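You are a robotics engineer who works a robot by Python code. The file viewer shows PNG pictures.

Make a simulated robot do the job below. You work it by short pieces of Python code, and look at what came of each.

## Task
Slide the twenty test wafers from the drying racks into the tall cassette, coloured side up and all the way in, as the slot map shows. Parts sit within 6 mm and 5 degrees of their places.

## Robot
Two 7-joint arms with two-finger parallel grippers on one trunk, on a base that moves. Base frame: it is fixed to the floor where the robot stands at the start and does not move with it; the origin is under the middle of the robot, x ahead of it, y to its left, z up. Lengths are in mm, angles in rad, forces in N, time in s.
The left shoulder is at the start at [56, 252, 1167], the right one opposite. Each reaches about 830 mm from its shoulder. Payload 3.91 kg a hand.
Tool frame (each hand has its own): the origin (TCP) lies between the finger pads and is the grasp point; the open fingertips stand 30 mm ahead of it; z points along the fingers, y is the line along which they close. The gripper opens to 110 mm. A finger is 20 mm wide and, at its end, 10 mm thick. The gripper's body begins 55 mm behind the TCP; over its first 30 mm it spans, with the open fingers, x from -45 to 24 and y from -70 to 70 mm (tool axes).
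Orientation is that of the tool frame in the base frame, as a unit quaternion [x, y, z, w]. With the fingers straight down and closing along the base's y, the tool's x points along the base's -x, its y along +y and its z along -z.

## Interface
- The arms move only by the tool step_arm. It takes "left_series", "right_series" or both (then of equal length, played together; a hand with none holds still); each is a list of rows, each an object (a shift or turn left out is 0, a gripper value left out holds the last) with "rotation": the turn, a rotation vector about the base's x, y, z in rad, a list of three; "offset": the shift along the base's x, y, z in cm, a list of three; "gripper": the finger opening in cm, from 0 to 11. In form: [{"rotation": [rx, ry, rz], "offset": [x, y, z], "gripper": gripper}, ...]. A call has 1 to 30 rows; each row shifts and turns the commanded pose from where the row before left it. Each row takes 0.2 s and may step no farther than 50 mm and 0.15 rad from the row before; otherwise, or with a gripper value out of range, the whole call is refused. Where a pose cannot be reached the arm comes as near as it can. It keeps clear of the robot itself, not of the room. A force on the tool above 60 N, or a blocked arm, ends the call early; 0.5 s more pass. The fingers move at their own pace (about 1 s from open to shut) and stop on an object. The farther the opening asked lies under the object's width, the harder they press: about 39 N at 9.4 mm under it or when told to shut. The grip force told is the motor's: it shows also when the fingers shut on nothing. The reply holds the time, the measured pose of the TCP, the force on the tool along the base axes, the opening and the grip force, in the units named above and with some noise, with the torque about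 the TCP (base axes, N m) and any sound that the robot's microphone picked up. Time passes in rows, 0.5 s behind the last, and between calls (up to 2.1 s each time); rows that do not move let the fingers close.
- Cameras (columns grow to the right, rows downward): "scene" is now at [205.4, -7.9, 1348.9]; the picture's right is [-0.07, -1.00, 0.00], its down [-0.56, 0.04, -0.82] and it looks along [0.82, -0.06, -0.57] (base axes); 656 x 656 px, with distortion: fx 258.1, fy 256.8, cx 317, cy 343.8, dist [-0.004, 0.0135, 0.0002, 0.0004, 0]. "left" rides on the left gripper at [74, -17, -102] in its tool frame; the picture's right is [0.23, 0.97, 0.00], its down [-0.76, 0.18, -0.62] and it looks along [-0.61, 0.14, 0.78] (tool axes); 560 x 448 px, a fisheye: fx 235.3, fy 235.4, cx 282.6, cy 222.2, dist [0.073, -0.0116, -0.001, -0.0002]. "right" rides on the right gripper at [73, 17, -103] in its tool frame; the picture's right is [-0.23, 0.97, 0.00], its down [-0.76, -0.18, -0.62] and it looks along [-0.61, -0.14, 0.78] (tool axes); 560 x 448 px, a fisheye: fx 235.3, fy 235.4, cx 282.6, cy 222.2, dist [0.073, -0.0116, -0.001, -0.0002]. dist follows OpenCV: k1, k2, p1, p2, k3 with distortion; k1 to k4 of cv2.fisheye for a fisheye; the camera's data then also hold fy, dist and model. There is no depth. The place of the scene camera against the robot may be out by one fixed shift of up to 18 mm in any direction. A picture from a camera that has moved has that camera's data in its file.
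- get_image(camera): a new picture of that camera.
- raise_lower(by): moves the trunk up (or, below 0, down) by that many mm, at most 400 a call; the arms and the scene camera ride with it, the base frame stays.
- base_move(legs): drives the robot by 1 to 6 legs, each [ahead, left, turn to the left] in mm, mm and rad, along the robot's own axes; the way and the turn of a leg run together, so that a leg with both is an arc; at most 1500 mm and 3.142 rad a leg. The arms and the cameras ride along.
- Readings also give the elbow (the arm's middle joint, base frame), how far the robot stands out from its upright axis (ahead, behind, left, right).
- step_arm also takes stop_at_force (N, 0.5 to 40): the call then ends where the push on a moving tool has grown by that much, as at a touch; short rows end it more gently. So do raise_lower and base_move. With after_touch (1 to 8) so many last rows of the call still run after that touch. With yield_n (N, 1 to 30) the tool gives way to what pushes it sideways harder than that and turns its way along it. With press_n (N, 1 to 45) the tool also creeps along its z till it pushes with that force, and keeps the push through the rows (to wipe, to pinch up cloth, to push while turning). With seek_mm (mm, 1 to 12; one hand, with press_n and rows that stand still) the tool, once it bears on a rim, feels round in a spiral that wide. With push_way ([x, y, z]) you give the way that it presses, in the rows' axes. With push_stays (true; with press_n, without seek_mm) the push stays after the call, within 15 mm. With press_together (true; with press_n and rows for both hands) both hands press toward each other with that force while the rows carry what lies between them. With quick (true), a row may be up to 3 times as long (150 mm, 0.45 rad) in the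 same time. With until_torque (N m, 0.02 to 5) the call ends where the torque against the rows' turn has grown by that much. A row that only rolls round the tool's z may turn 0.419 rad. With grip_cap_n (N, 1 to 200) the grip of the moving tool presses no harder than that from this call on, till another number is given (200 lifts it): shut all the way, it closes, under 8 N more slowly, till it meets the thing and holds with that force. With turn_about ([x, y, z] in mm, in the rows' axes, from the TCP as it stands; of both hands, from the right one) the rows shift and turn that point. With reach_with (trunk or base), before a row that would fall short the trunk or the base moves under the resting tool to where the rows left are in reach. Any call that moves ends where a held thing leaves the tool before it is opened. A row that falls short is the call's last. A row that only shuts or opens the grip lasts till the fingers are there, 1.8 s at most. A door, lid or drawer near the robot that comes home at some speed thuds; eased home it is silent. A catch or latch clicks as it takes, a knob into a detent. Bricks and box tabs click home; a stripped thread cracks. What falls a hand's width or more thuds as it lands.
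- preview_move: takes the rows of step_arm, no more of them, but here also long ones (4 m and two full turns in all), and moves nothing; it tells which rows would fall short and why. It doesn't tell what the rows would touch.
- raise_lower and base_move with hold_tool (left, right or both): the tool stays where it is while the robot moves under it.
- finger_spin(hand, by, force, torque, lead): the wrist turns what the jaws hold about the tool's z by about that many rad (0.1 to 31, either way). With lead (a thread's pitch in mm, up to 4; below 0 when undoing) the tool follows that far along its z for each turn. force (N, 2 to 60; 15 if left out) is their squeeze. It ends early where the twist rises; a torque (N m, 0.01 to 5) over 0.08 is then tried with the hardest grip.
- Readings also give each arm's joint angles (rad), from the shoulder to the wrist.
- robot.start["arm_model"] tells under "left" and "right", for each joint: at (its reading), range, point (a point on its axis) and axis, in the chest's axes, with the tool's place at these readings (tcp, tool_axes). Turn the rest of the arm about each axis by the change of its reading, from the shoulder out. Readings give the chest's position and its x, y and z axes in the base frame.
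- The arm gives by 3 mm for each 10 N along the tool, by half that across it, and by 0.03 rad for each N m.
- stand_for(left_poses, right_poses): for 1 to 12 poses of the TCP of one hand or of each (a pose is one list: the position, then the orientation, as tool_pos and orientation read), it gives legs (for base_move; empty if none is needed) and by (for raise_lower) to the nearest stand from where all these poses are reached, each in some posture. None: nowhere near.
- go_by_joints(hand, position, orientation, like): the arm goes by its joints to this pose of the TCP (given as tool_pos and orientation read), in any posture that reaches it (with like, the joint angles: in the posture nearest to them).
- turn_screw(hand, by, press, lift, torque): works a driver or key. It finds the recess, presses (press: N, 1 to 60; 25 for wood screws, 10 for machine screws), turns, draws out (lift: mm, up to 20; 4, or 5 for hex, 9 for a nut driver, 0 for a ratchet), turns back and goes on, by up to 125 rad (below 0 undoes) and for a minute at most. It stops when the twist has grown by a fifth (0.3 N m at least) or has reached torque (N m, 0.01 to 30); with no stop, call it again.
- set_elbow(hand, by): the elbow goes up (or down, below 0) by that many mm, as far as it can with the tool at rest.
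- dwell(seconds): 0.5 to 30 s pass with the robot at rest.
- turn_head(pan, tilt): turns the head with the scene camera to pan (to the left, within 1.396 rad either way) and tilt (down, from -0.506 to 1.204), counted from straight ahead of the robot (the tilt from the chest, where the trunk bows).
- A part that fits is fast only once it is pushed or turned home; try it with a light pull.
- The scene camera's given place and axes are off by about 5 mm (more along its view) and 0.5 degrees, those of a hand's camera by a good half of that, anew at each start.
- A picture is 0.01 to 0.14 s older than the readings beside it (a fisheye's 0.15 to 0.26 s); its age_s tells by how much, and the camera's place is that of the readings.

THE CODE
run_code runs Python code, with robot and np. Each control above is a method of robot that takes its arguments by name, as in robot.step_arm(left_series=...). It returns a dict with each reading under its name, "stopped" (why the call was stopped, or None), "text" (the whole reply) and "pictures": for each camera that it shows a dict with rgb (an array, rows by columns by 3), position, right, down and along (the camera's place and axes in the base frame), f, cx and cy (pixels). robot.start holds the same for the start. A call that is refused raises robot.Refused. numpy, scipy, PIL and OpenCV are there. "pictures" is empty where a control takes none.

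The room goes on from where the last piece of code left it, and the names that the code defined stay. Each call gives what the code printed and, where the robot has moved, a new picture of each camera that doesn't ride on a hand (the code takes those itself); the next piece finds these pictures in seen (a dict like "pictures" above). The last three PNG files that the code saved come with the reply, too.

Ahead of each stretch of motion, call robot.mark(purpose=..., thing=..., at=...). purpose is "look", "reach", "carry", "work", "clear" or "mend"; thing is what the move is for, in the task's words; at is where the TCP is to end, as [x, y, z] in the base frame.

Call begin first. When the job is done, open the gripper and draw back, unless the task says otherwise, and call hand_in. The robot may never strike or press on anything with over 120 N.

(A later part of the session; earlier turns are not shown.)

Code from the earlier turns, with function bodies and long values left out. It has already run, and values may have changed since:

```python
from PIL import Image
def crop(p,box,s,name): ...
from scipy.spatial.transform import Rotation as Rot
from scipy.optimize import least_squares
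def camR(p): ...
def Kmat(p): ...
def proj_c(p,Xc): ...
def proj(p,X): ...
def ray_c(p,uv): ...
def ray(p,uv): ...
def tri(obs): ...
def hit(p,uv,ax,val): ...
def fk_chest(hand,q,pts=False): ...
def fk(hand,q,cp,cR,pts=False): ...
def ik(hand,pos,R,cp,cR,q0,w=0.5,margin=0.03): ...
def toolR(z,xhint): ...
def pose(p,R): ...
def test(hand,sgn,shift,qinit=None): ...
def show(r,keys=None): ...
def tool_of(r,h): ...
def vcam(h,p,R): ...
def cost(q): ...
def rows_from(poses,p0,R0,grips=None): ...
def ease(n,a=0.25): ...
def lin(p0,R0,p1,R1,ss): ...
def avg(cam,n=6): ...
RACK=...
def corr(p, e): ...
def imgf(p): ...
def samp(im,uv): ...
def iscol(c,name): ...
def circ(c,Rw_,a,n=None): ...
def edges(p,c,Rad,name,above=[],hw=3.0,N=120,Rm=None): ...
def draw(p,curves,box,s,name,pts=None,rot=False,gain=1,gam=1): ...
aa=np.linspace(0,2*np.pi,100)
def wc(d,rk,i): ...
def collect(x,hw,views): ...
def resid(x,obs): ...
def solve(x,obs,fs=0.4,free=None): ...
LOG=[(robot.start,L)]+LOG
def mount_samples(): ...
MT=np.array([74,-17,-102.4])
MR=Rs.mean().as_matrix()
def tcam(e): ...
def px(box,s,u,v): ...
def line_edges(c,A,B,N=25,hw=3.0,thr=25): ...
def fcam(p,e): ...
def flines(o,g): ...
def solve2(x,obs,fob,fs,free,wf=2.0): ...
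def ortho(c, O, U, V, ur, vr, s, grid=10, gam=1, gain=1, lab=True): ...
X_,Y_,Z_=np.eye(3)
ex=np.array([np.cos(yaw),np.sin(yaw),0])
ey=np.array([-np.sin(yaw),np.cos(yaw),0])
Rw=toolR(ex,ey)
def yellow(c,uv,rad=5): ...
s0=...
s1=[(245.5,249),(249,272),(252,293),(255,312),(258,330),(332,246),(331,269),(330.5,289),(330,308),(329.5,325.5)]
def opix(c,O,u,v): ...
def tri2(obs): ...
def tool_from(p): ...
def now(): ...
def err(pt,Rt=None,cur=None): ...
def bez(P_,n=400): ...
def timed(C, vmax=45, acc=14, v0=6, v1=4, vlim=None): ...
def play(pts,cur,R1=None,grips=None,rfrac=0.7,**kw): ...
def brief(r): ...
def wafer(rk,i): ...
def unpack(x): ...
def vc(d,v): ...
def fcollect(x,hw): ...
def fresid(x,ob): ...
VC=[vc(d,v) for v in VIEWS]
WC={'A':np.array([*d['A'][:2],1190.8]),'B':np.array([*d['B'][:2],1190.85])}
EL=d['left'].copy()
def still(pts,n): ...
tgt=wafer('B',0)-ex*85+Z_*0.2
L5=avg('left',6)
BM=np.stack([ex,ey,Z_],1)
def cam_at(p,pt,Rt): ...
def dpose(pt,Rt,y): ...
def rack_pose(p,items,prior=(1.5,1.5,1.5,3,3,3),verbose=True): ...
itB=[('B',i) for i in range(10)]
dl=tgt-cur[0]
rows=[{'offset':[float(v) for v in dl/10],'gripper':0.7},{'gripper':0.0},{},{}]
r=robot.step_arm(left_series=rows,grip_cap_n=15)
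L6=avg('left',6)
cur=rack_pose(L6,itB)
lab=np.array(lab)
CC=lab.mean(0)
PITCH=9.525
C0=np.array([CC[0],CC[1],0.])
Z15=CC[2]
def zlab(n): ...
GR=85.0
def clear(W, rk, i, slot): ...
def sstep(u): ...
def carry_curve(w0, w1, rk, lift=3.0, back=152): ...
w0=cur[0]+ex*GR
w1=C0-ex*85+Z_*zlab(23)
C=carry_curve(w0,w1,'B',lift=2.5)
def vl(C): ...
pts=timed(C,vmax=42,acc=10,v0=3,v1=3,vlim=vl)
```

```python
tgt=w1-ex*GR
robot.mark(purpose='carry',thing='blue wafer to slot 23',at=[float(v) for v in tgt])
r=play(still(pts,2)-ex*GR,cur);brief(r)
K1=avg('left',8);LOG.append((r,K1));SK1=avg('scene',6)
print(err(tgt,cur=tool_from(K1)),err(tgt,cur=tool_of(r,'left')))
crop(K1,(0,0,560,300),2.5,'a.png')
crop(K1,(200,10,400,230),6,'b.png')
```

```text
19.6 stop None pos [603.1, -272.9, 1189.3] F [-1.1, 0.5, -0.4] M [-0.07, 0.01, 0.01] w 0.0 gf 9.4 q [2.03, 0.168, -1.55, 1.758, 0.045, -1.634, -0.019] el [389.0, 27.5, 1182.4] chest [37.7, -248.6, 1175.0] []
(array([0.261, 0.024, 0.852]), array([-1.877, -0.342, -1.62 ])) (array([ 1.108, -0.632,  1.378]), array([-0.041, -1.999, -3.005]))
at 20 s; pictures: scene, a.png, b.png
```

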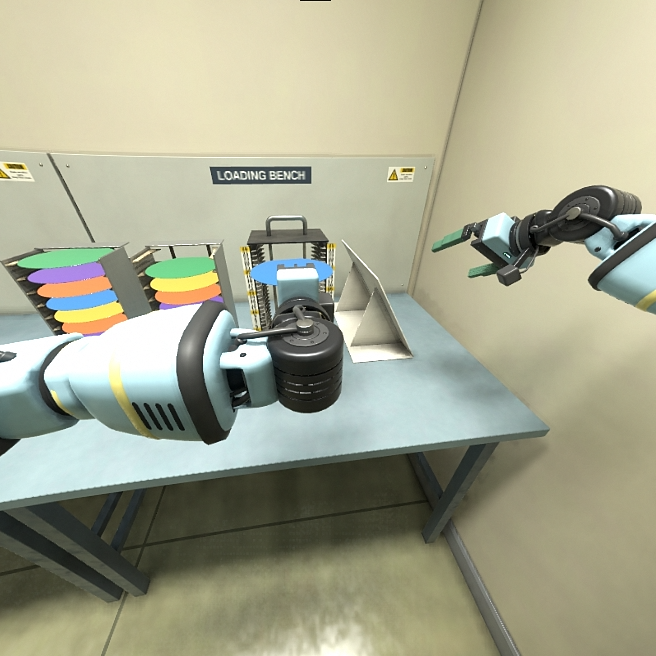

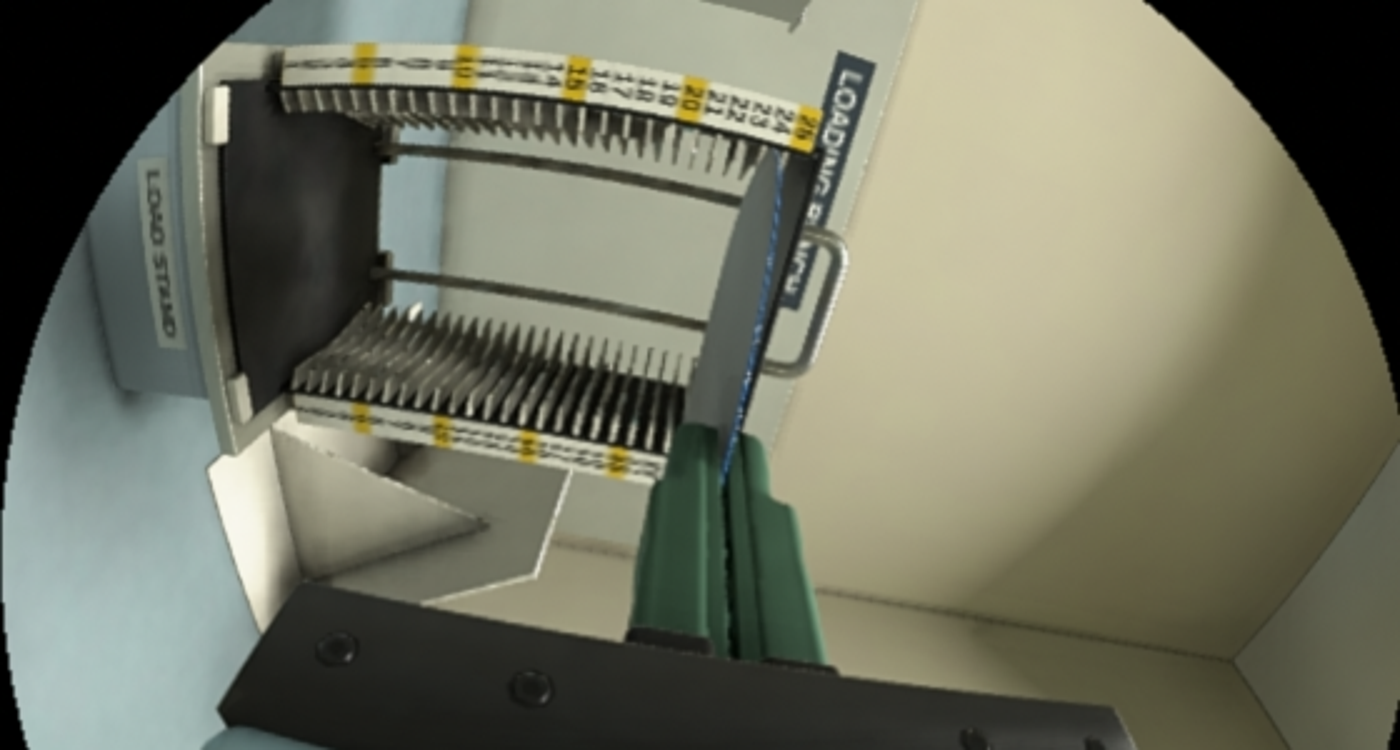

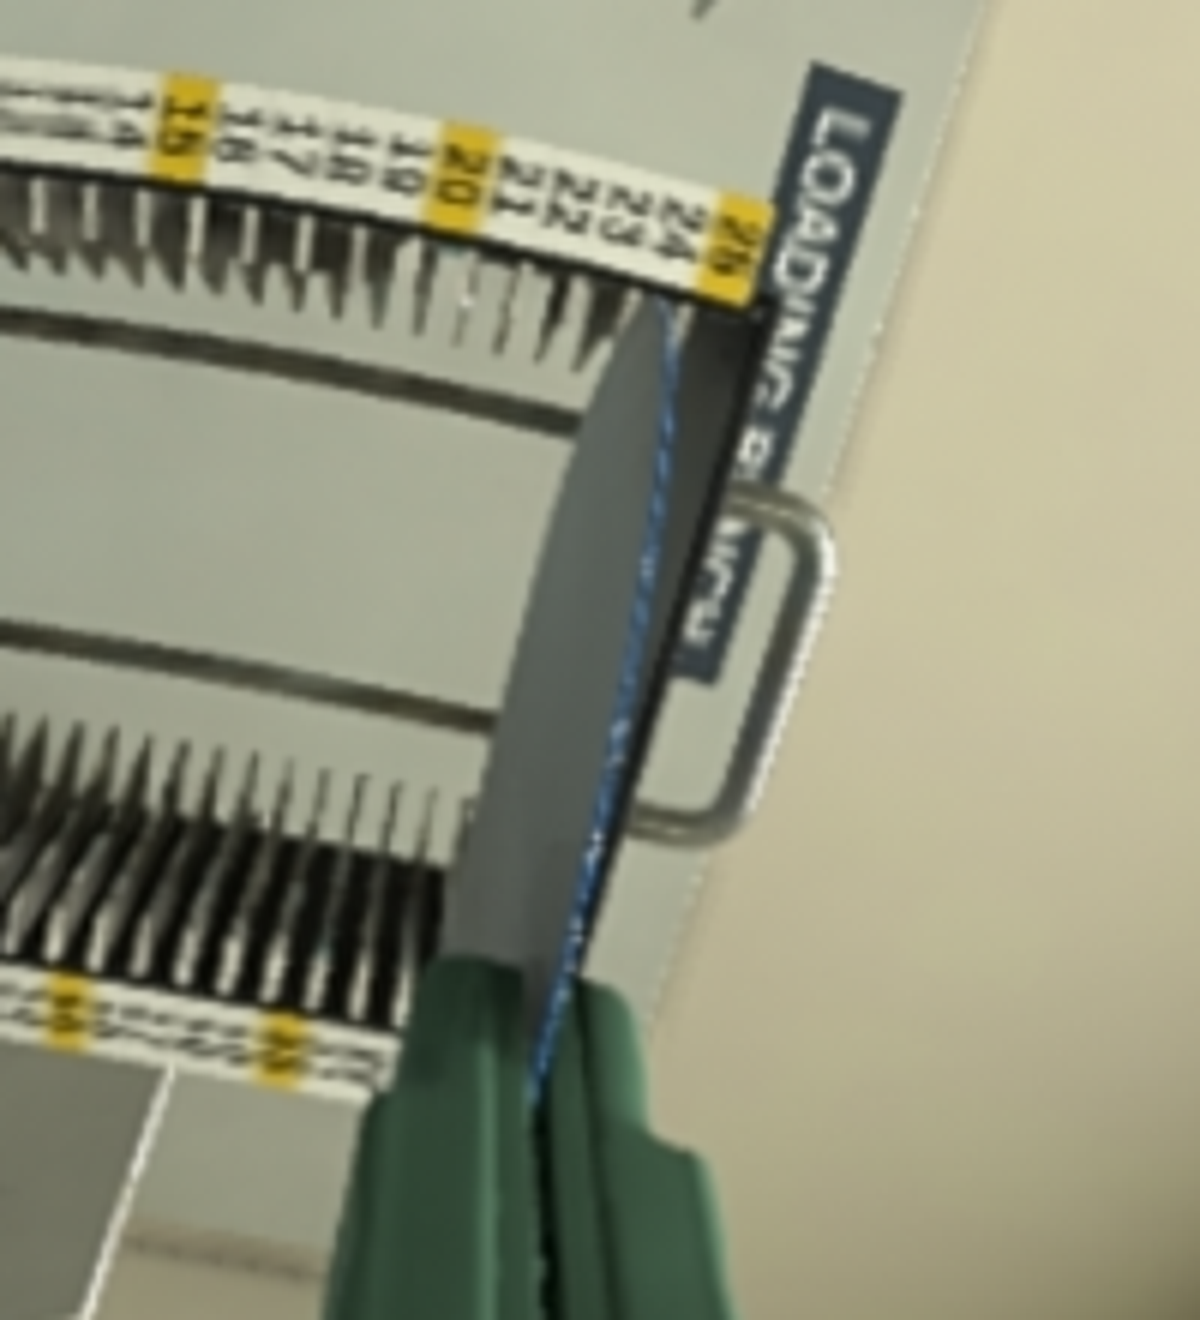

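```python
k1=tool_from(K1);c=cam_at(K1,*k1)
imL=ortho(c,C0,-ey,Z_,(-105,-40),(1095,1225),9,10);imR=ortho(c,C0,-ey,Z_,(40,105),(1095,1225),9,10)
Image.fromarray(np.hstack([imL,imR])).save('a.png')
Image.fromarray(ortho(c,C0,-ey,Z_,(-110,110),(940,1230),4.5,20)).save('b.png')
ct=fcam(K1,EL);Rm=np.array([[1,0,0],[0,0,1],[0,1,0.]])
draw(ct,[circ(np.array([0,0.35,85]),75,aa,Rm),circ(np.array([0,-0.35,85]),75,aa,Rm)],(250,45,340,205),8,'c.png')
```

```text
at 20 s; pictures: a.png, b.png, c.png
```

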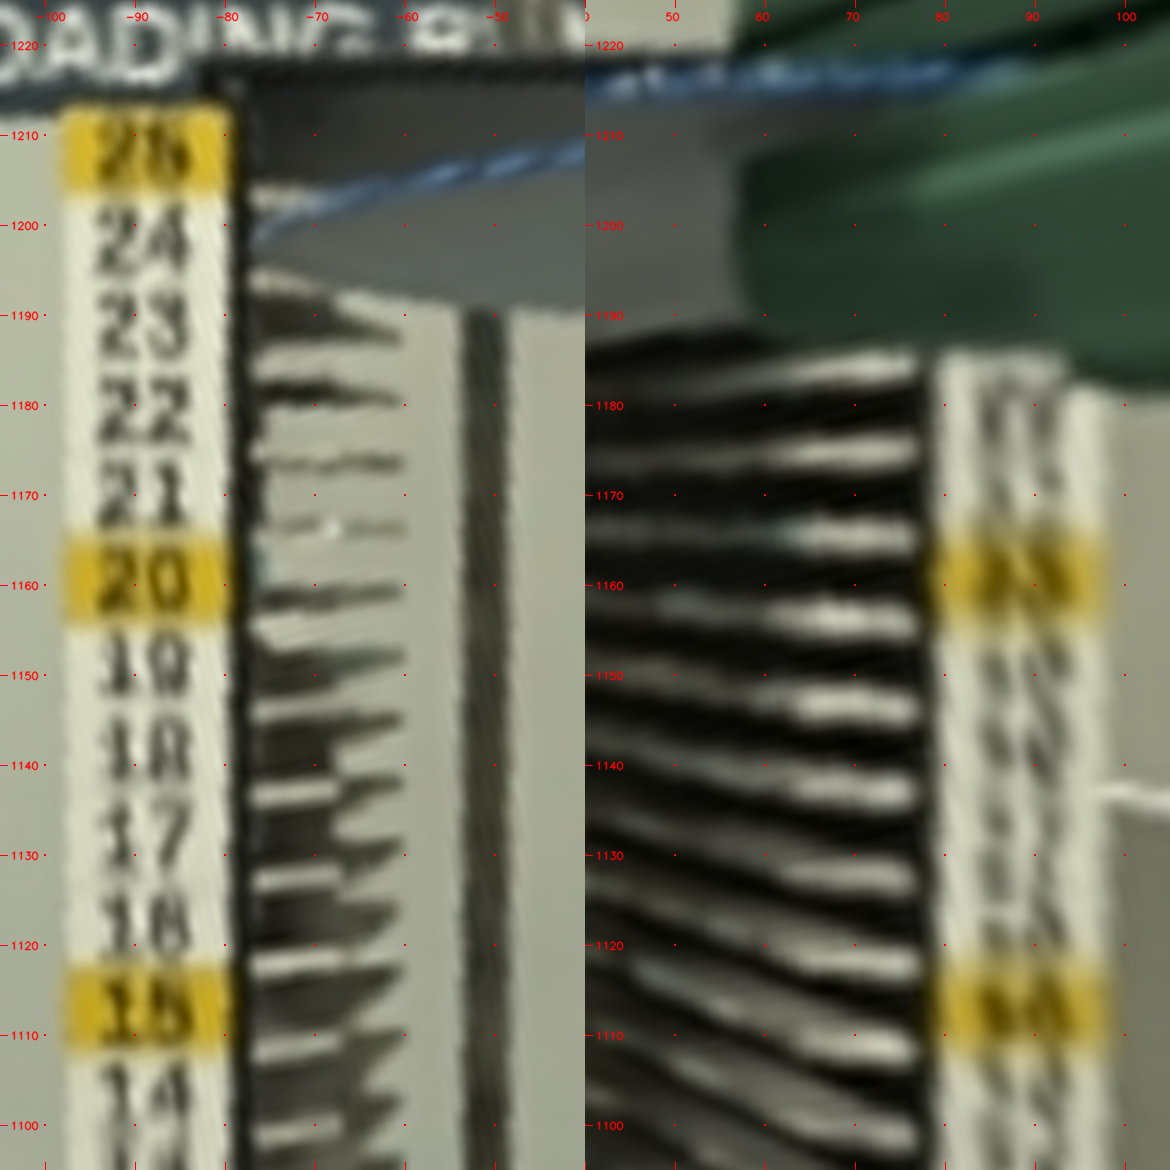

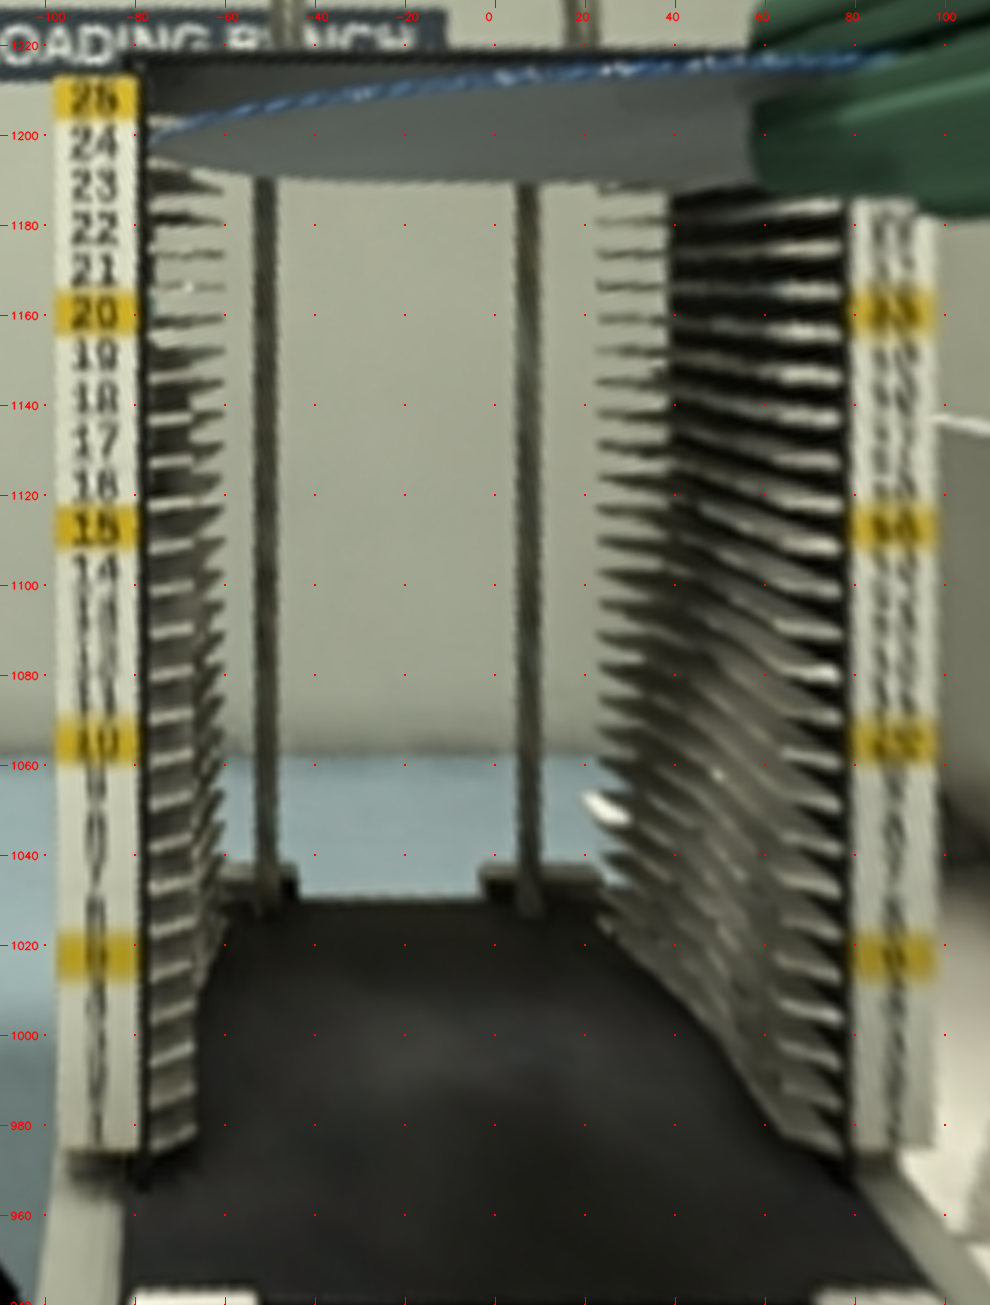

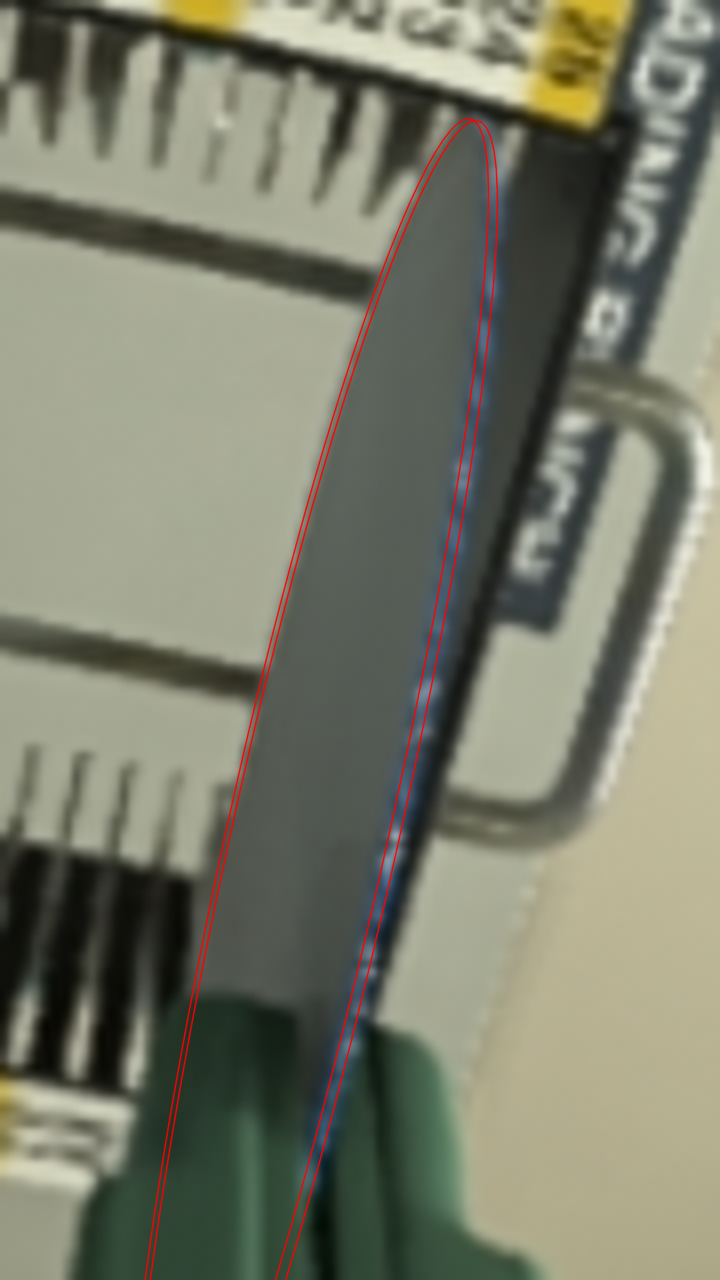

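```python
LW=88.3
def band(n,side): return C0+ey*side*LW+Z_*zlab(n)
def green_mask(im): return (im[...,1]>im[...,0]+12)&(im[...,1]>im[...,2]+8)
def hidden(X,pt,Rt,held=True):
    # is the line of sight from the hand camera to X blocked by fingers, body or held wafer
    c=fcam(K1,EL)['position'];Q=(np.atleast_2d(X)-pt)@Rt;t=np.linspace(0.1,0.98,150)[:,None,None];Y=c+(Q-c)*t
    h=((abs(Y[...,0])<12)&(Y[...,2]<32)&(abs(Y[...,1])<held_half[0])).any(0)|((Y[...,2]<-53)&(Y[...,0]<26)).any(0)
    if held:
        s=(0-c[1])/(Q[:,1]-c[1]);Y=c+(Q-c)*s[:,None];h|=(s>0)&(s<1)&(np.hypot(Y[:,0],Y[:,2]-GR)<78)
    return h
held_half=[17]
def bands(c,pose=None,held=True):
    out=[];im=imgf(c)
    for side in(1,-1):
        for n in(5,10,15,20,25):
            X=band(n,side);cs=np.array([X+ey*a+Z_*b for a in(-11,0,11) for b in(-7,0,7)]);uv=proj(c,cs)
            if pose is not None and hidden(cs,*pose,held=held).any(): continue
            if uv.min()<3 or uv[:,0].max()>im.shape[1]-4: continue
            if c['model']=='fisheye' and np.linalg.norm(uv-[282,222],axis=1).max()>272: continue
            o=np.zeros(2)
            for it in range(3):
                a,b=np.meshgrid(np.arange(-13,13.1,.5)+o[0],np.arange(-9,9.1,.5)+o[1]);v=samp(im,proj(c,(X+a[...,None]*ey+b[...,None]*Z_).reshape(-1,3))).reshape(*a.shape,3)
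                w=np.clip((v[...,0]+v[...,1])/2-v[...,2]-40,0,None)*(abs(v[...,0]-v[...,1])<0.3*v[...,0])
                w=np.minimum(w,0.55*np.percentile(w,95))
                if w.sum()<1: break
                o=np.array([(w*a).sum(),(w*b).sum()])/w.sum()
            area=w.sum()/max(w.max(),1)*0.25
            if w.max()>25 and 140<area<270: out.append((n,side,X,proj(c,X+ey*o[0]+Z_*o[1])[0],o,area))
    return out
def cas_pose(p,r_=None,held=True,verbose=True):
    p0,R0=tool_from(p)
    if r_ is not None:
        p1,R1=tool_of(r_,'left');p0=(p0+p1)/2;R0=Rot.from_rotvec(0.35*Rot.from_matrix(R1@R0.T).as_rotvec()).as_matrix()@R0
    y=np.zeros(6)
    for it in range(2):
        ps=dpose(p0,R0,y);B=bands(cam_at(p,*ps),ps,held)
        X=np.array([b[2] for b in B]);uv=np.array([b[3] for b in B])
        def f(y): return np.r_[(uv-proj(cam_at(p,*dpose(p0,R0,y)),X)).ravel()/0.15,y/np.array([1.2,1.2,1.2,1.5,1.5,1.5])]
        o=least_squares(f,y,loss='soft_l1',f_scale=2);y=o.x
    if verbose: print('bands',[(b[0]*b[1]) for b in B],'rms px',(0.15*f(y)[:-6].std()).round(2),'y',y.round(2))
    return dpose(p0,R0,y)
for b in bands(c,k1): print(b[0],b[1],b[4],round(b[5]))
for k in(0,1):
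    print('scene',[(b[0]*b[1],b[4].round(1).tolist()) for b in bands(VC[k])])
k1v=cas_pose(K1,r);print(err(tgt,cur=k1v))
c=cam_at(K1,*k1v)
def prof(c,X): return samp(imgf(c),proj(c,X)).mean(-1)
zs=np.arange(1060,1185,0.1)
for side in(1,-1):
  for l in(74,70):
    v=prof(c,C0+ey*side*l+zs[:,None]*Z_);ph=np.angle(((v-v.mean())*np.exp(2j*np.pi*(zs-Z15)/PITCH))[(zs<1150)|(side<0)].sum())/2/np.pi*PITCH
    print('teeth phase',side,l,round(ph,2))
ls=np.arange(70,84,0.5)
for side in(1,-1):
    print(side,np.mean([prof(c,C0+ey*side*ls[:,None]+Z_*(zlab(n)-4.5)) for n in range(12,20)],0).round())
print(ls)
```

```text
5 1 [0.004 1.02 ] 181
10 1 [0.275 1.235] 190
15 1 [0.341 1.21 ] 177
20 1 [0.434 1.082] 186
5 -1 [-0.545  0.96 ] 181
10 -1 [-0.394  1.191] 186
15 -1 [-0.215  1.27 ] 199
20 -1 [-0.128  1.16 ] 201
scene [(5, [-0.0, -0.3]), (10, [-0.1, -0.1]), (15, [0.1, -0.1]), (20, [-0.2, -0.1]), (25, [0.3, -0.2]), (-5, [-0.7, -0.2]), (-10, [-0.3, 0.2]), (-15, [-0.6, 0.1]), (-20, [-0.6, -0.0]), (-25, [-0.8, -0.2])]
scene [(5, [-0.3, -0.1]), (10, [-0.3, -0.1]), (15, [0.5, 0.1]), (20, [0.5, 0.0]), (25, [0.2, -0.4]), (-5, [0.2, -0.0]), (-10, [-0.2, 0.2]), (-15, [-0.5, 0.2]), (-20, [-0.5, 0.0]), (-25, [-0.8, -0.1])]
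bands [5, 10, 15, 20, 25, -5, -10, -15, -20] rms px 0.12 y [-0.01 -0.49 -1.59  1.14  0.17  2.95]
(array([ 0.676, -0.795, -0.474]), array([-0.088, -0.752,  0.841]))
teeth phase 1 74 -4.19
teeth phase 1 70 -3.76
teeth phase -1 74 -4.43
teeth phase -1 70 -4.02
1 [130. 133. 136. 139. 142. 144. 144. 144. 145. 146. 146. 143. 130. 102.  72.  48.  38.  55.  86. 129. 171. 188. 192. 192. 192. 190. 187. 178.]
-1 [144. 146. 149. 151. 154. 157. 160. 162. 162. 158. 151. 137. 119.  98.  78.  65.  64.  77.  99. 124. 149. 166. 176. 179. 180. 175. 167. 158.]
[70.  70.5 71.  71.5 72.  72.5 73.  73.5 74.  74.5 75.  75.5 76.  76.5 77.  77.5 78.  78.5 79.  79.5 80.  80.5 81.  81.5 82.  82.5 83.  83.5]
at 20 s; pictures: none, as the robot has not moved
```

```python
def rod_obs(c,l0,s0=118,zr=(1060,1170),hw=9):
    ls=np.arange(l0-hw,l0+hw,0.1);zs=np.arange(*zr,2.)
    v=np.mean([prof(c,C0+ex*s0+ey*ls[:,None]+Z_*z) for z in zs],0);bg=np.linspace(v[:10].mean(),v[-10:].mean(),len(v));w=np.clip(bg-v,0,None)
    h=ls[w>w.max()/2];return (h[0]+h[-1])/2,h[-1]-h[0]
for nm,cc in(('K1',c),('S',VC[0]),('S2',VC[1])):
    q=(cc['position']-C0)@BM
    print(nm,q,[np.round(rod_obs(cc,l0,zr=(1060,1170) if nm!='S' else(1020,1045)),2) for l0 in(42,-42)])
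cur=k1v
tgt=C0+ex*(-25-GR)+Z_*(zlab(23)+0.2)
p0=cur[0];pm=tgt-ex*45
pts=still(timed(bez([p0,pm,pm,tgt]),vmax=14,acc=6,v0=4,v1=3),2);print(((pts-tgt)@BM).round(1))
robot.mark(purpose='carry',thing='blue wafer into slot 23',at=[float(v) for v in tgt])
r=play(pts,cur,rfrac=0.3,stop_at_force=3);brief(r)
K2=avg('left',8);LOG.append((r,K2))
k2v=cas_pose(K2,r);print(err(tgt,cur=k2v))
c=cam_at(K2,*k2v)
print((c['position']-C0)@BM,[np.round(rod_obs(c,l0),2) for l0 in(42,-42)])
crop(K2,(200,10,400,250),5.5,'b.png')
```

```text
K1 [-268.043   70.439 1168.384] [array([42.2,  7.2]), array([-41.85,   7.5 ])]
S [-541.893  263.767 1345.233] [array([41.55, 12.3 ]), array([-41.4,   7.6])]
S2 [-552.742   14.503 1346.431] [array([42.35,  7.3 ]), array([-41.75,   7.3 ])]
[[-53.1  -0.5  -0.4]
 [-41.8  -0.1  -0.1]
 [-28.8  -0.   -0. ]
 [-15.8  -0.   -0. ]
 [ -5.3  -0.   -0. ]
 [  0.    0.    0. ]
 [  0.    0.    0. ]
 [  0.    0.    0. ]]
22.5 stop None pos [660.6, -268.7, 1187.2] F [-1.0, -0.4, 0.0] M [0.02, -0.03, 0.04] w 0.0 gf 8.8 q [2.028, 0.148, -1.557, 1.548, 0.042, -1.442, -0.023] el [391.8, 21.4, 1176.2] chest [37.8, -249.7, 1174.6] []
bands [10, 15, 20, 25, -5, -15, -20] rms px 0.17 y [ 0.9  -0.84 -1.37  1.7   0.57  2.16]
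(array([-0.432,  0.248, -1.978]), array([ 0.661, -0.89 , -0.265]))
[-209.07    71.605 1167.12 ] [array([42.25,  7.3 ]), array([-41.8,   7.6])]
at 23 s; pictures: scene, b.png
```

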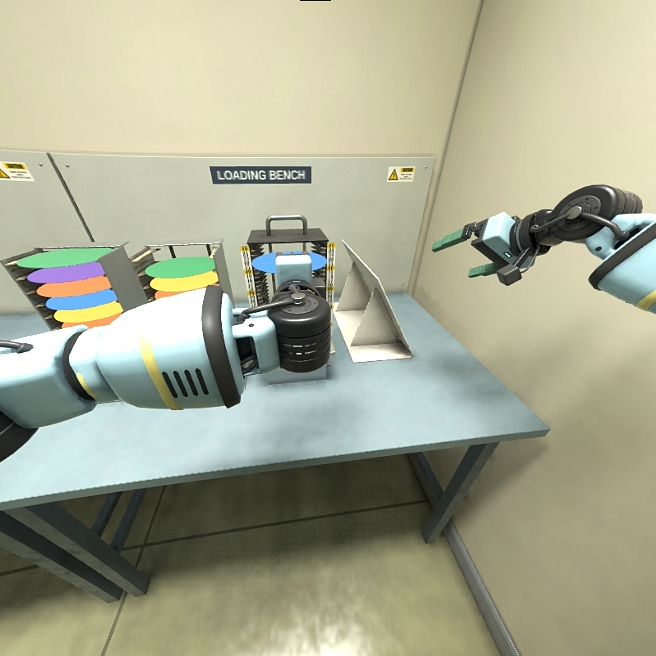

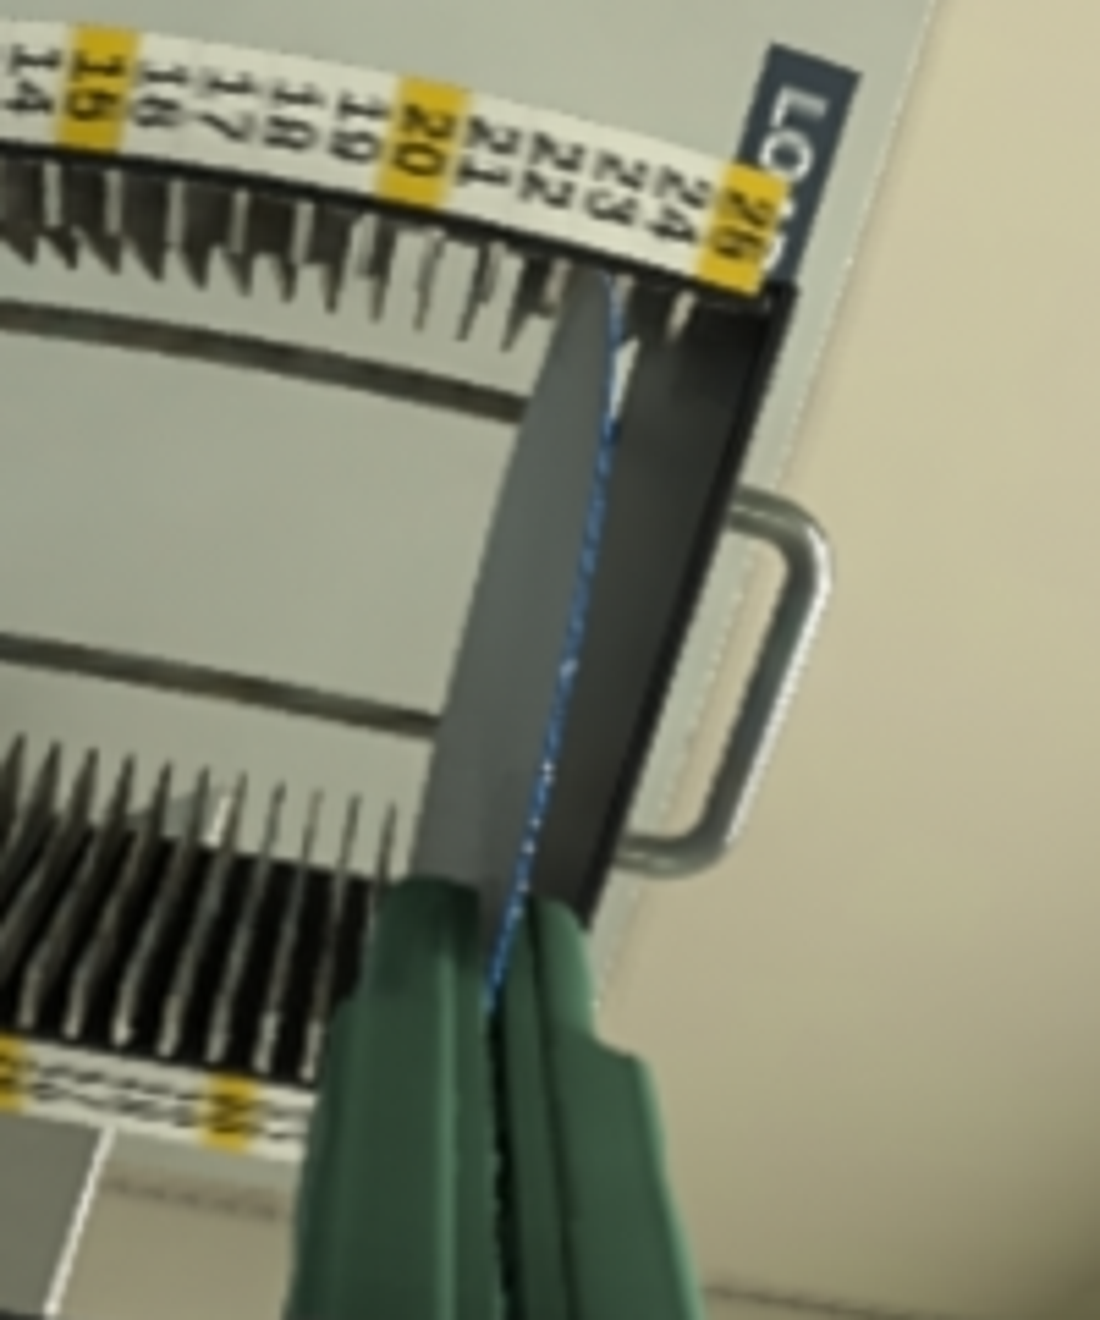

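```python
cur=k2v
tgt=C0+ex*(47-GR)+Z_*(zlab(23)+0.3)
p0=cur[0];pm=tgt-ex*62
pts=still(timed(bez([p0,pm,pm,tgt]),vmax=14,acc=6,v0=4,v1=3),2);print(((pts-tgt)@BM).round(1))
robot.mark(purpose='carry',thing='blue wafer into slot 23',at=[float(v) for v in tgt])
r=play(pts,cur,rfrac=0.3,stop_at_force=3);brief(r)
K3=avg('left',8);LOG.append((r,K3))
k3v=cas_pose(K3,r);print(err(tgt,cur=k3v))
c=cam_at(K3,*k3v)
print((c['position']-C0)@BM,[np.round(rod_obs(c,l0),2) for l0 in(42,-42)])
draw(c,[circ(k3v[0]+k3v[1]@[0,0,GR],75,aa)]+[C0+ey*s_*np.linspace(67,76.5,5)[:,None]+Z_*(zlab(n)-4.5) for n in range(15,26) for s_ in(1,-1)],(150,0,420,280),4.5,'b.png')
```

```text
[[-66.2   0.1  -1. ]
 [-54.9   0.   -0.2]
 [-41.9   0.   -0.1]
 [-28.9   0.   -0. ]
 [-15.9   0.   -0. ]
 [ -5.4   0.   -0. ]
 [  0.    0.    0. ]
 [  0.    0.    0. ]
 [  0.    0.    0. ]]
26.0 stop None pos [733.1, -267.1, 1191.2] F [-0.1, -0.5, -0.4] M [-0.01, 0.03, -0.01] w 0.0 gf 8.7 q [2.028, 0.063, -1.553, 1.21, 0.044, -1.189, -0.037] el [391.7, -6.4, 1178.6] chest [37.9, -249.7, 1174.4] []
bands [25] rms px 0.01 y [ 0.48 -0.56 -1.86 -0.19  0.1  -0.1 ]
(array([-0.293, -1.505,  1.379]), array([-0.119, -2.688, -2.441]))
[-136.741   70.052 1170.344] [array([41.7,  7.4]), array([-42.4,   8. ])]
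at 26 s; pictures: scene, b.png
```

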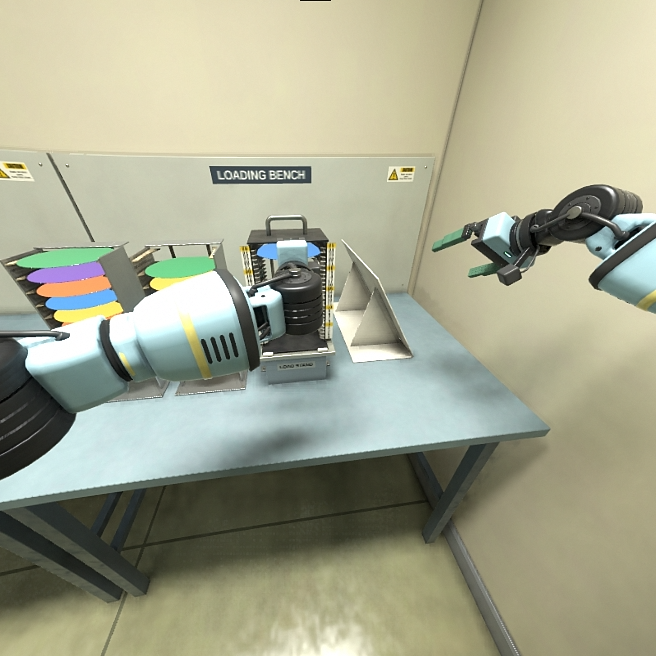

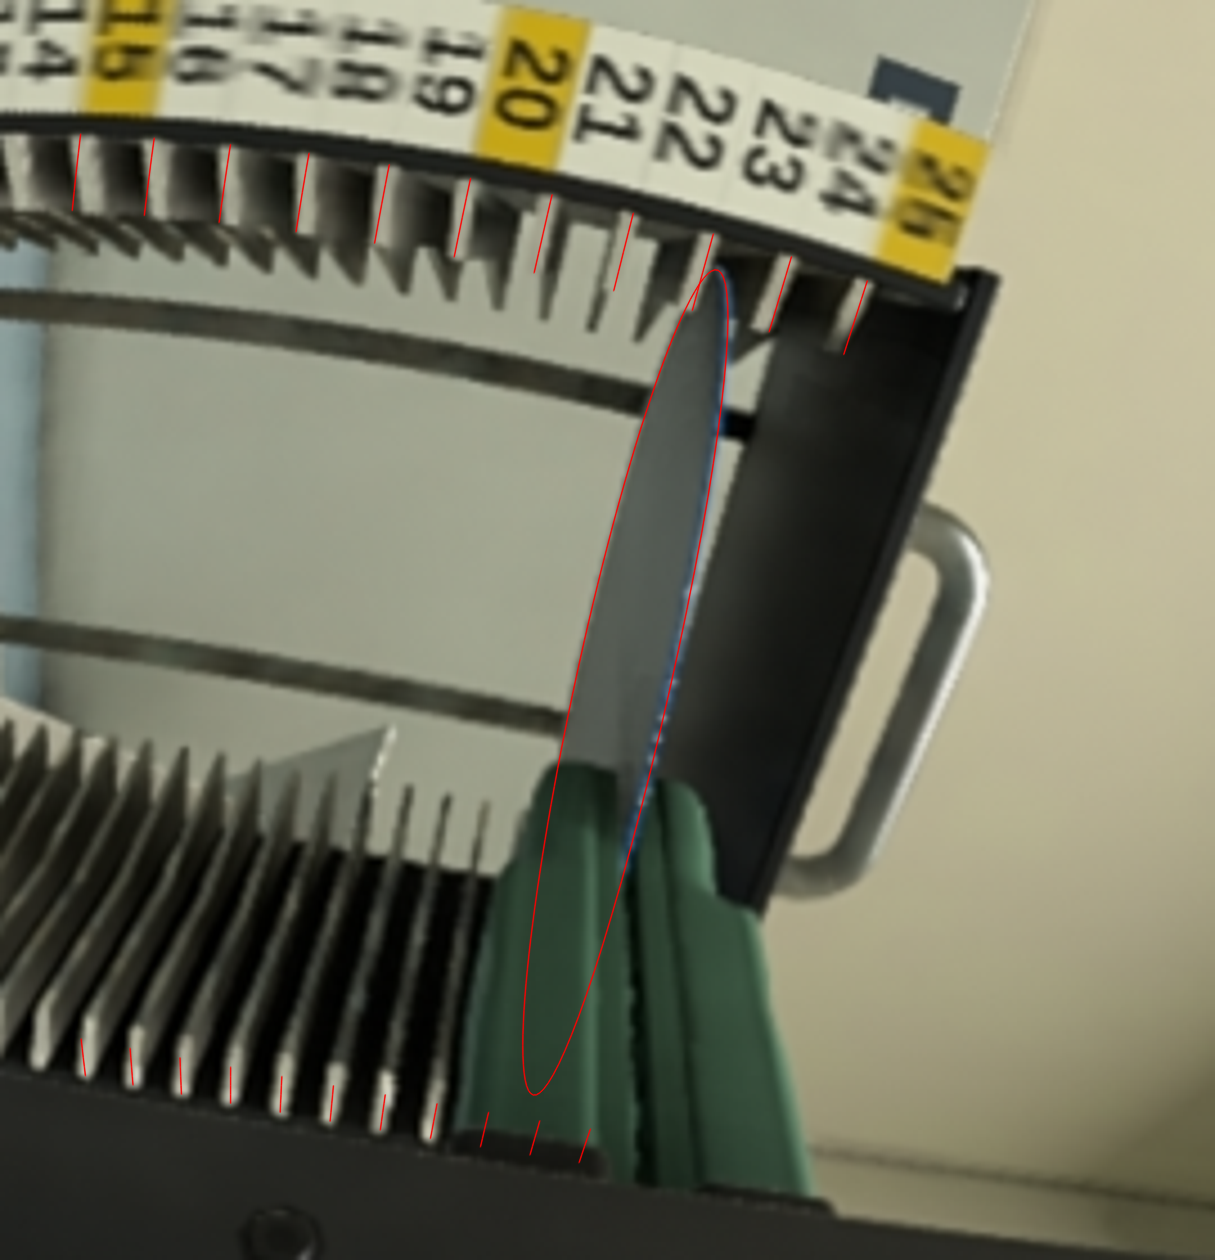

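```python
GEO=dict(lin=79.3,lout=97.4,bh=4.76,rs=118.3,rl=42.05)
def cpt(s,l,z):
    s,l,z=np.broadcast_arrays(np.asarray(s,float),np.asarray(l,float),np.asarray(z,float));return C0+s[...,None]*ex+l[...,None]*ey+z[...,None]*Z_
def inview(c,uv,m=4):
    ok=(uv[:,0]>m)&(uv[:,1]>m)&(uv[:,0]<c['rgb'].shape[1]-m-1)
    if c['model']=='fisheye': ok&=np.linalg.norm(uv-[282,222],axis=1)<274-m
    return ok
def step_edges(c,X,T,N,chan,hw,thr):
    # N: 3D direction toward the side where chan is low
    uv=proj(c,X);tt=proj(c,X+T*0.2)-uv;tt/=np.linalg.norm(tt,axis=1)[:,None];n=np.c_[tt[:,1],-tt[:,0]];n*=np.sign(((proj(c,X+N*0.2)-uv)*n).sum(1))[:,None]
    s=np.arange(-hw-1.5,hw+1.51,0.125);v=samp(imgf(c),uv[:,None]+s[None,:,None]*n[:,None])@np.array(chan,float)
    g=v[:,:-16]-v[:,16:];sg=s[8:-8];k=np.argmax(g,1);i=np.arange(len(X));gm=g[i,k]
    w=np.clip(g-0.6*gm[:,None],0,None)*(abs(sg[None]-sg[k][:,None])<1.5);off=(w*sg).sum(1)/np.maximum(w.sum(1),1e-6)
    ok=(gm>thr)&(k>1)&(k<len(sg)-2)&inview(c,uv)
    return ok,uv+off[:,None]*n,n
def ridge(c,X,T,hw,wpx):
    uv=proj(c,X);tt=proj(c,X+T*0.2)-uv;tt/=np.linalg.norm(tt,axis=1)[:,None];n=np.c_[tt[:,1],-tt[:,0]]
    s=np.linspace(-1,1,61)[None]*(wpx/2+hw+1)[:,None];v=samp(imgf(c),uv[:,None]+s[...,None]*n[:,None]).mean(-1)
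    a=v[:,:3].mean(1);b=v[:,-3:].mean(1);bg=a[:,None]+(b-a)[:,None]*np.linspace(0,1,61);w=bg-v;wm=w.max(1);w=np.clip(w/np.maximum(wm,1)[:,None]*2.5-0.6,0,1)
    off=(w*s).sum(1)/np.maximum(w.sum(1),1e-6);wd=w.sum(1)*(s[:,1]-s[:,0])
    ok=(wm>45)&(abs(a-b)<25)&(abs(wd/wpx-1)<0.3)&(np.minimum(a,b)>100)&inview(c,uv)
    return ok,uv+off[:,None]*n,n
def cas_feats(c,ps,held,hw):
    F=[];G=GEO
    def add(kind,X,res):
        ok,uv,n=res
        if ps is not None: ok&=~hidden(X,*ps,held=held)
        F.extend((kind,X[i],uv[i],n[i]) for i in np.where(ok)[0])
    for sd in(1,-1):
        X=cpt(0,sd*G['lin'],np.arange(978,1211,5.));add('in%d'%sd,X,step_edges(c,X,Z_,-ey*sd,(.5,.5,0),min(hw,2),50))
        X=cpt(0,sd*G['lout'],np.array([zlab(n)+b for n in(5,10,15,20,25) for b in(-2.5,0,2.5)]));add('out%d'%sd,X,step_edges(c,X,Z_,ey*sd,(.5,.5,-1),hw,40))
        for u in(1,-1):
            X=np.array([cpt(0,sd*l,zlab(n)+u*G['bh']) for n in(5,10,15,20,25) for l in(81.3,82.3,94.5,95.5) if not(n==25 and u==1)]);add('b%d%+d'%(sd,u),X,step_edges(c,X,ey,Z_*u,(.5,.5,-1),hw,40))
        X=cpt(G['rs'],sd*G['rl'],np.arange(985,1205,10.));add('rod%d'%sd,X,ridge(c,X,Z_,hw,np.linalg.norm(proj(c,X+ey*3.6)-proj(c,X-ey*3.6),axis=1)))
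    return F
def prior_pose(p,r_):
    p0,R0=tool_from(p)
    if r_ is not None:
        p1,R1=tool_of(r_,'left');p0=(p0+p1)/2;R0=Rot.from_rotvec(0.35*Rot.from_matrix(R1@R0.T).as_rotvec()).as_matrix()@R0
    return p0,R0
def cas_pose(p,r_=None,held=True,verbose=1):
    p0,R0=prior_pose(p,r_);y=np.array([0,0,-1.,0,0,0])
    for hw,fs in((4,1.0),(2,0.4),(1.5,0.25)):
        ps=dpose(p0,R0,y);F=cas_feats(cam_at(p,*ps),ps,held,hw);kd=np.array([f[0] for f in F]);X,uv,n=[np.array([f[j] for f in F]) for j in(1,2,3)]
        def f(y,raw=False):
            e=((uv-proj(cam_at(p,*dpose(p0,R0,y)),X))*n).sum(1)
            if raw: return e
            return np.r_[np.sign(e)*np.sqrt(fs**2*np.log1p((e/fs)**2))/0.4,y/np.array([1.2,1.2,1.5,1.5,1.5,1.5])]
        o=least_squares(f,y);y=o.x
    e=f(y,True)
    if verbose: print('cas n',len(e),'med',np.median(abs(e)).round(2),'y',y.round(2),'sd',np.sqrt(np.diag(np.linalg.inv(o.jac.T@o.jac))).round(2))
    if verbose>1: print('  ',{k:(int((kd==k).sum()),round(float(np.median(e[kd==k])),2)) for k in dict.fromkeys(kd.tolist())})
    return dpose(p0,R0,y)
def cq(ps,slot=None):
    w=ps[0]+ps[1]@[0,0,GR];q=(w-C0)@BM
    if slot: q[2]-=zlab(slot)
    return q.round(2),err(ps[0],cur=ps)[1].round(1)
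for rr,p in LOG[-3:]:
    ps=cas_pose(p,rr,verbose=2);print(cq(ps,23))
k3v=ps;c=cam_at(K3,*k3v)
Image.fromarray(np.hstack([ortho(c,C0+ex*s_,-ey,Z_,(-90,-55),(1135,1220),14,5) for s_ in(0,4)])).save('a.png')
```

```text
cas n 205 med 0.09 y [ 0.02 -0.13 -1.52  0.85  0.6   1.28] sd [0.23 0.19 0.24 0.58 1.3  0.84]
   {'in1': (46, -0.04), 'out1': (15, -0.0), 'b1+1': (13, -0.01), 'b1-1': (20, -0.06), 'rod1': (22, -0.02), 'in-1': (39, 0.03), 'out-1': (11, 0.26), 'b-1+1': (7, -0.28), 'b-1-1': (10, 0.03), 'rod-1': (22, -0.01)}
(array([-84.3 ,  -0.51,  -0.38]), array([-0.4, -0.3, -0.8]))
cas n 187 med 0.1 y [ 0.73 -0.52 -1.36  1.71  0.92  0.12] sd [0.18 0.12 0.17 0.57 1.19 0.78]
   {'in1': (45, -0.04), 'out1': (15, -0.11), 'b1+1': (15, -0.16), 'b1-1': (19, -0.24), 'rod1': (21, 0.02), 'in-1': (39, 0.0), 'out-1': (10, 0.3), 'b-1+1': (2, 0.07), 'rod-1': (21, -0.04)}
(array([-25.6 ,   0.38,  -1.72]), array([ 0.7, -0.5, -2.3]))
cas n 89 med 0.1 y [ 0.9  -0.38 -1.9   0.82  0.34  0.16] sd [0.25 0.07 0.12 0.7  1.39 0.79]
   {'in1': (30, -0.04), 'out1': (3, -0.2), 'b1+1': (8, -0.1), 'b1-1': (10, -0.52), 'rod1': (21, -0.05), 'rod-1': (17, 0.07)}
(array([47.13, -1.51,  1.85]), array([ 0.9, -2.4, -2.2]))
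at 26 s; pictures: a.png
```

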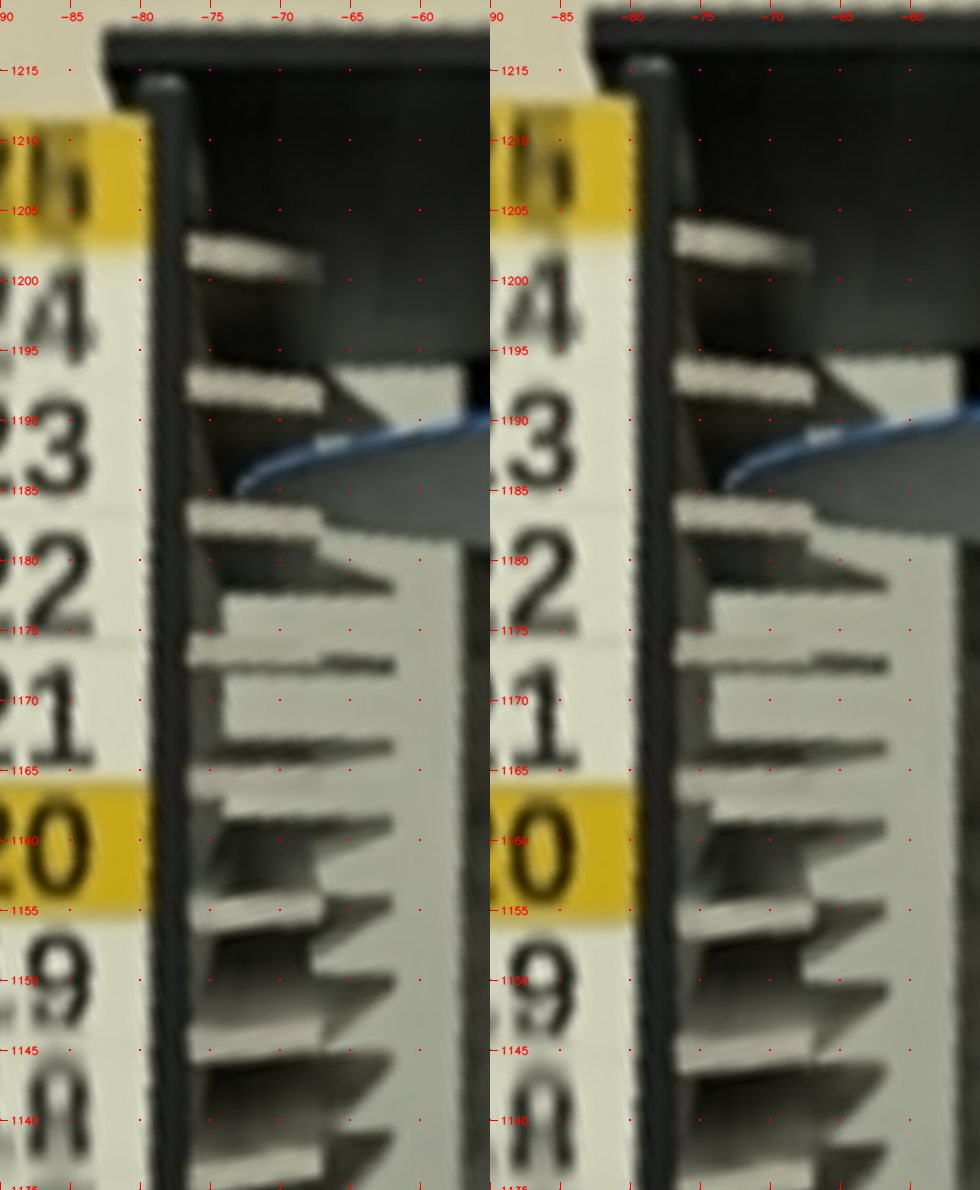

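```python
CMD=[k3v[0]+BM@np.array([0,1.3,0.2]),Rot.from_rotvec(-BM@np.array([0.5,-1.5,-1.0])*1e-3).as_matrix()@k3v[1]]
TR=[]
def run(pts,R1=None,grips=None,rfrac=0.6,**kw):
    # pts: commanded TCP positions
    R1=CMD[1] if R1 is None else R1
    r=play(np.array(pts),tuple(CMD),R1=R1,grips=grips,rfrac=rfrac,**kw)
    CMD[0]=np.array(pts[-1]).copy();CMD[1]=R1.copy()
    if r['stopped']: raise RuntimeError('stopped: '+r['text'])
    return r
def track(tag,ps):
    e=np.r_[(ps[0]-CMD[0])@BM,1000*Rot.from_matrix(ps[1]@CMD[1].T).as_rotvec()@BM];TR.append((tag,CMD[0].copy(),e));return e
def fixR(ps,g=1.0): return Rot.from_rotvec(g*Rot.from_matrix(Rw@ps[1].T).as_rotvec()).as_matrix()@CMD[1]
track('in',k3v)
SEAT=51.5
goal=cpt(SEAT-GR,-0.2,zlab(23)-2.8);dl=goal-k3v[0];print(dl@BM)
robot.mark(purpose='carry',thing='blue wafer home in slot 23',at=[float(v) for v in goal])
pts=[CMD[0]+dl*s for s in(0.45,0.85,1,1,1,1,1)]
r=run(pts,R1=fixR(k3v,0.6),grips=[None,None,None,None,9,None,None]);brief(r)
K4=avg('left',6);LOG.append((r,K4));held_half[0]=22
ps=cas_pose(K4,r);print(cq(ps,23),track('set',ps))
c=cam_at(K4,*ps)
draw(c,[circ(cpt(SEAT,0,zlab(23)-3.75),75,aa)],(230,20,400,280),4.5,'a.png');crop(K4,(230,20,400,280),4.5,'b.png')
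```

```text
[ 4.373  1.125 -4.44 ]
27.7 stop None pos [739.0, -264.9, 1187.4] F [0.3, -0.4, -0.6] M [-0.02, 0.01, 0.01] w 8.2 gf 0.0 q [2.023, 0.061, -1.555, 1.189, 0.037, -1.169, -0.031] el [390.8, -7.0, 1175.9] chest [37.9, -249.7, 1174.4] []
cas n 90 med 0.07 y [-0.35 -1.38 -1.63  0.55  0.07 -0.37] sd [0.22 0.07 0.12 0.67 1.4  0.77]
(array([51.92,  0.04, -1.76]), array([ 0.9, -2.6, -2.7])) [ 0.419 -0.835  0.622  1.02  -3.1   -2.778]
at 28 s; pictures: scene, a.png, b.png
```

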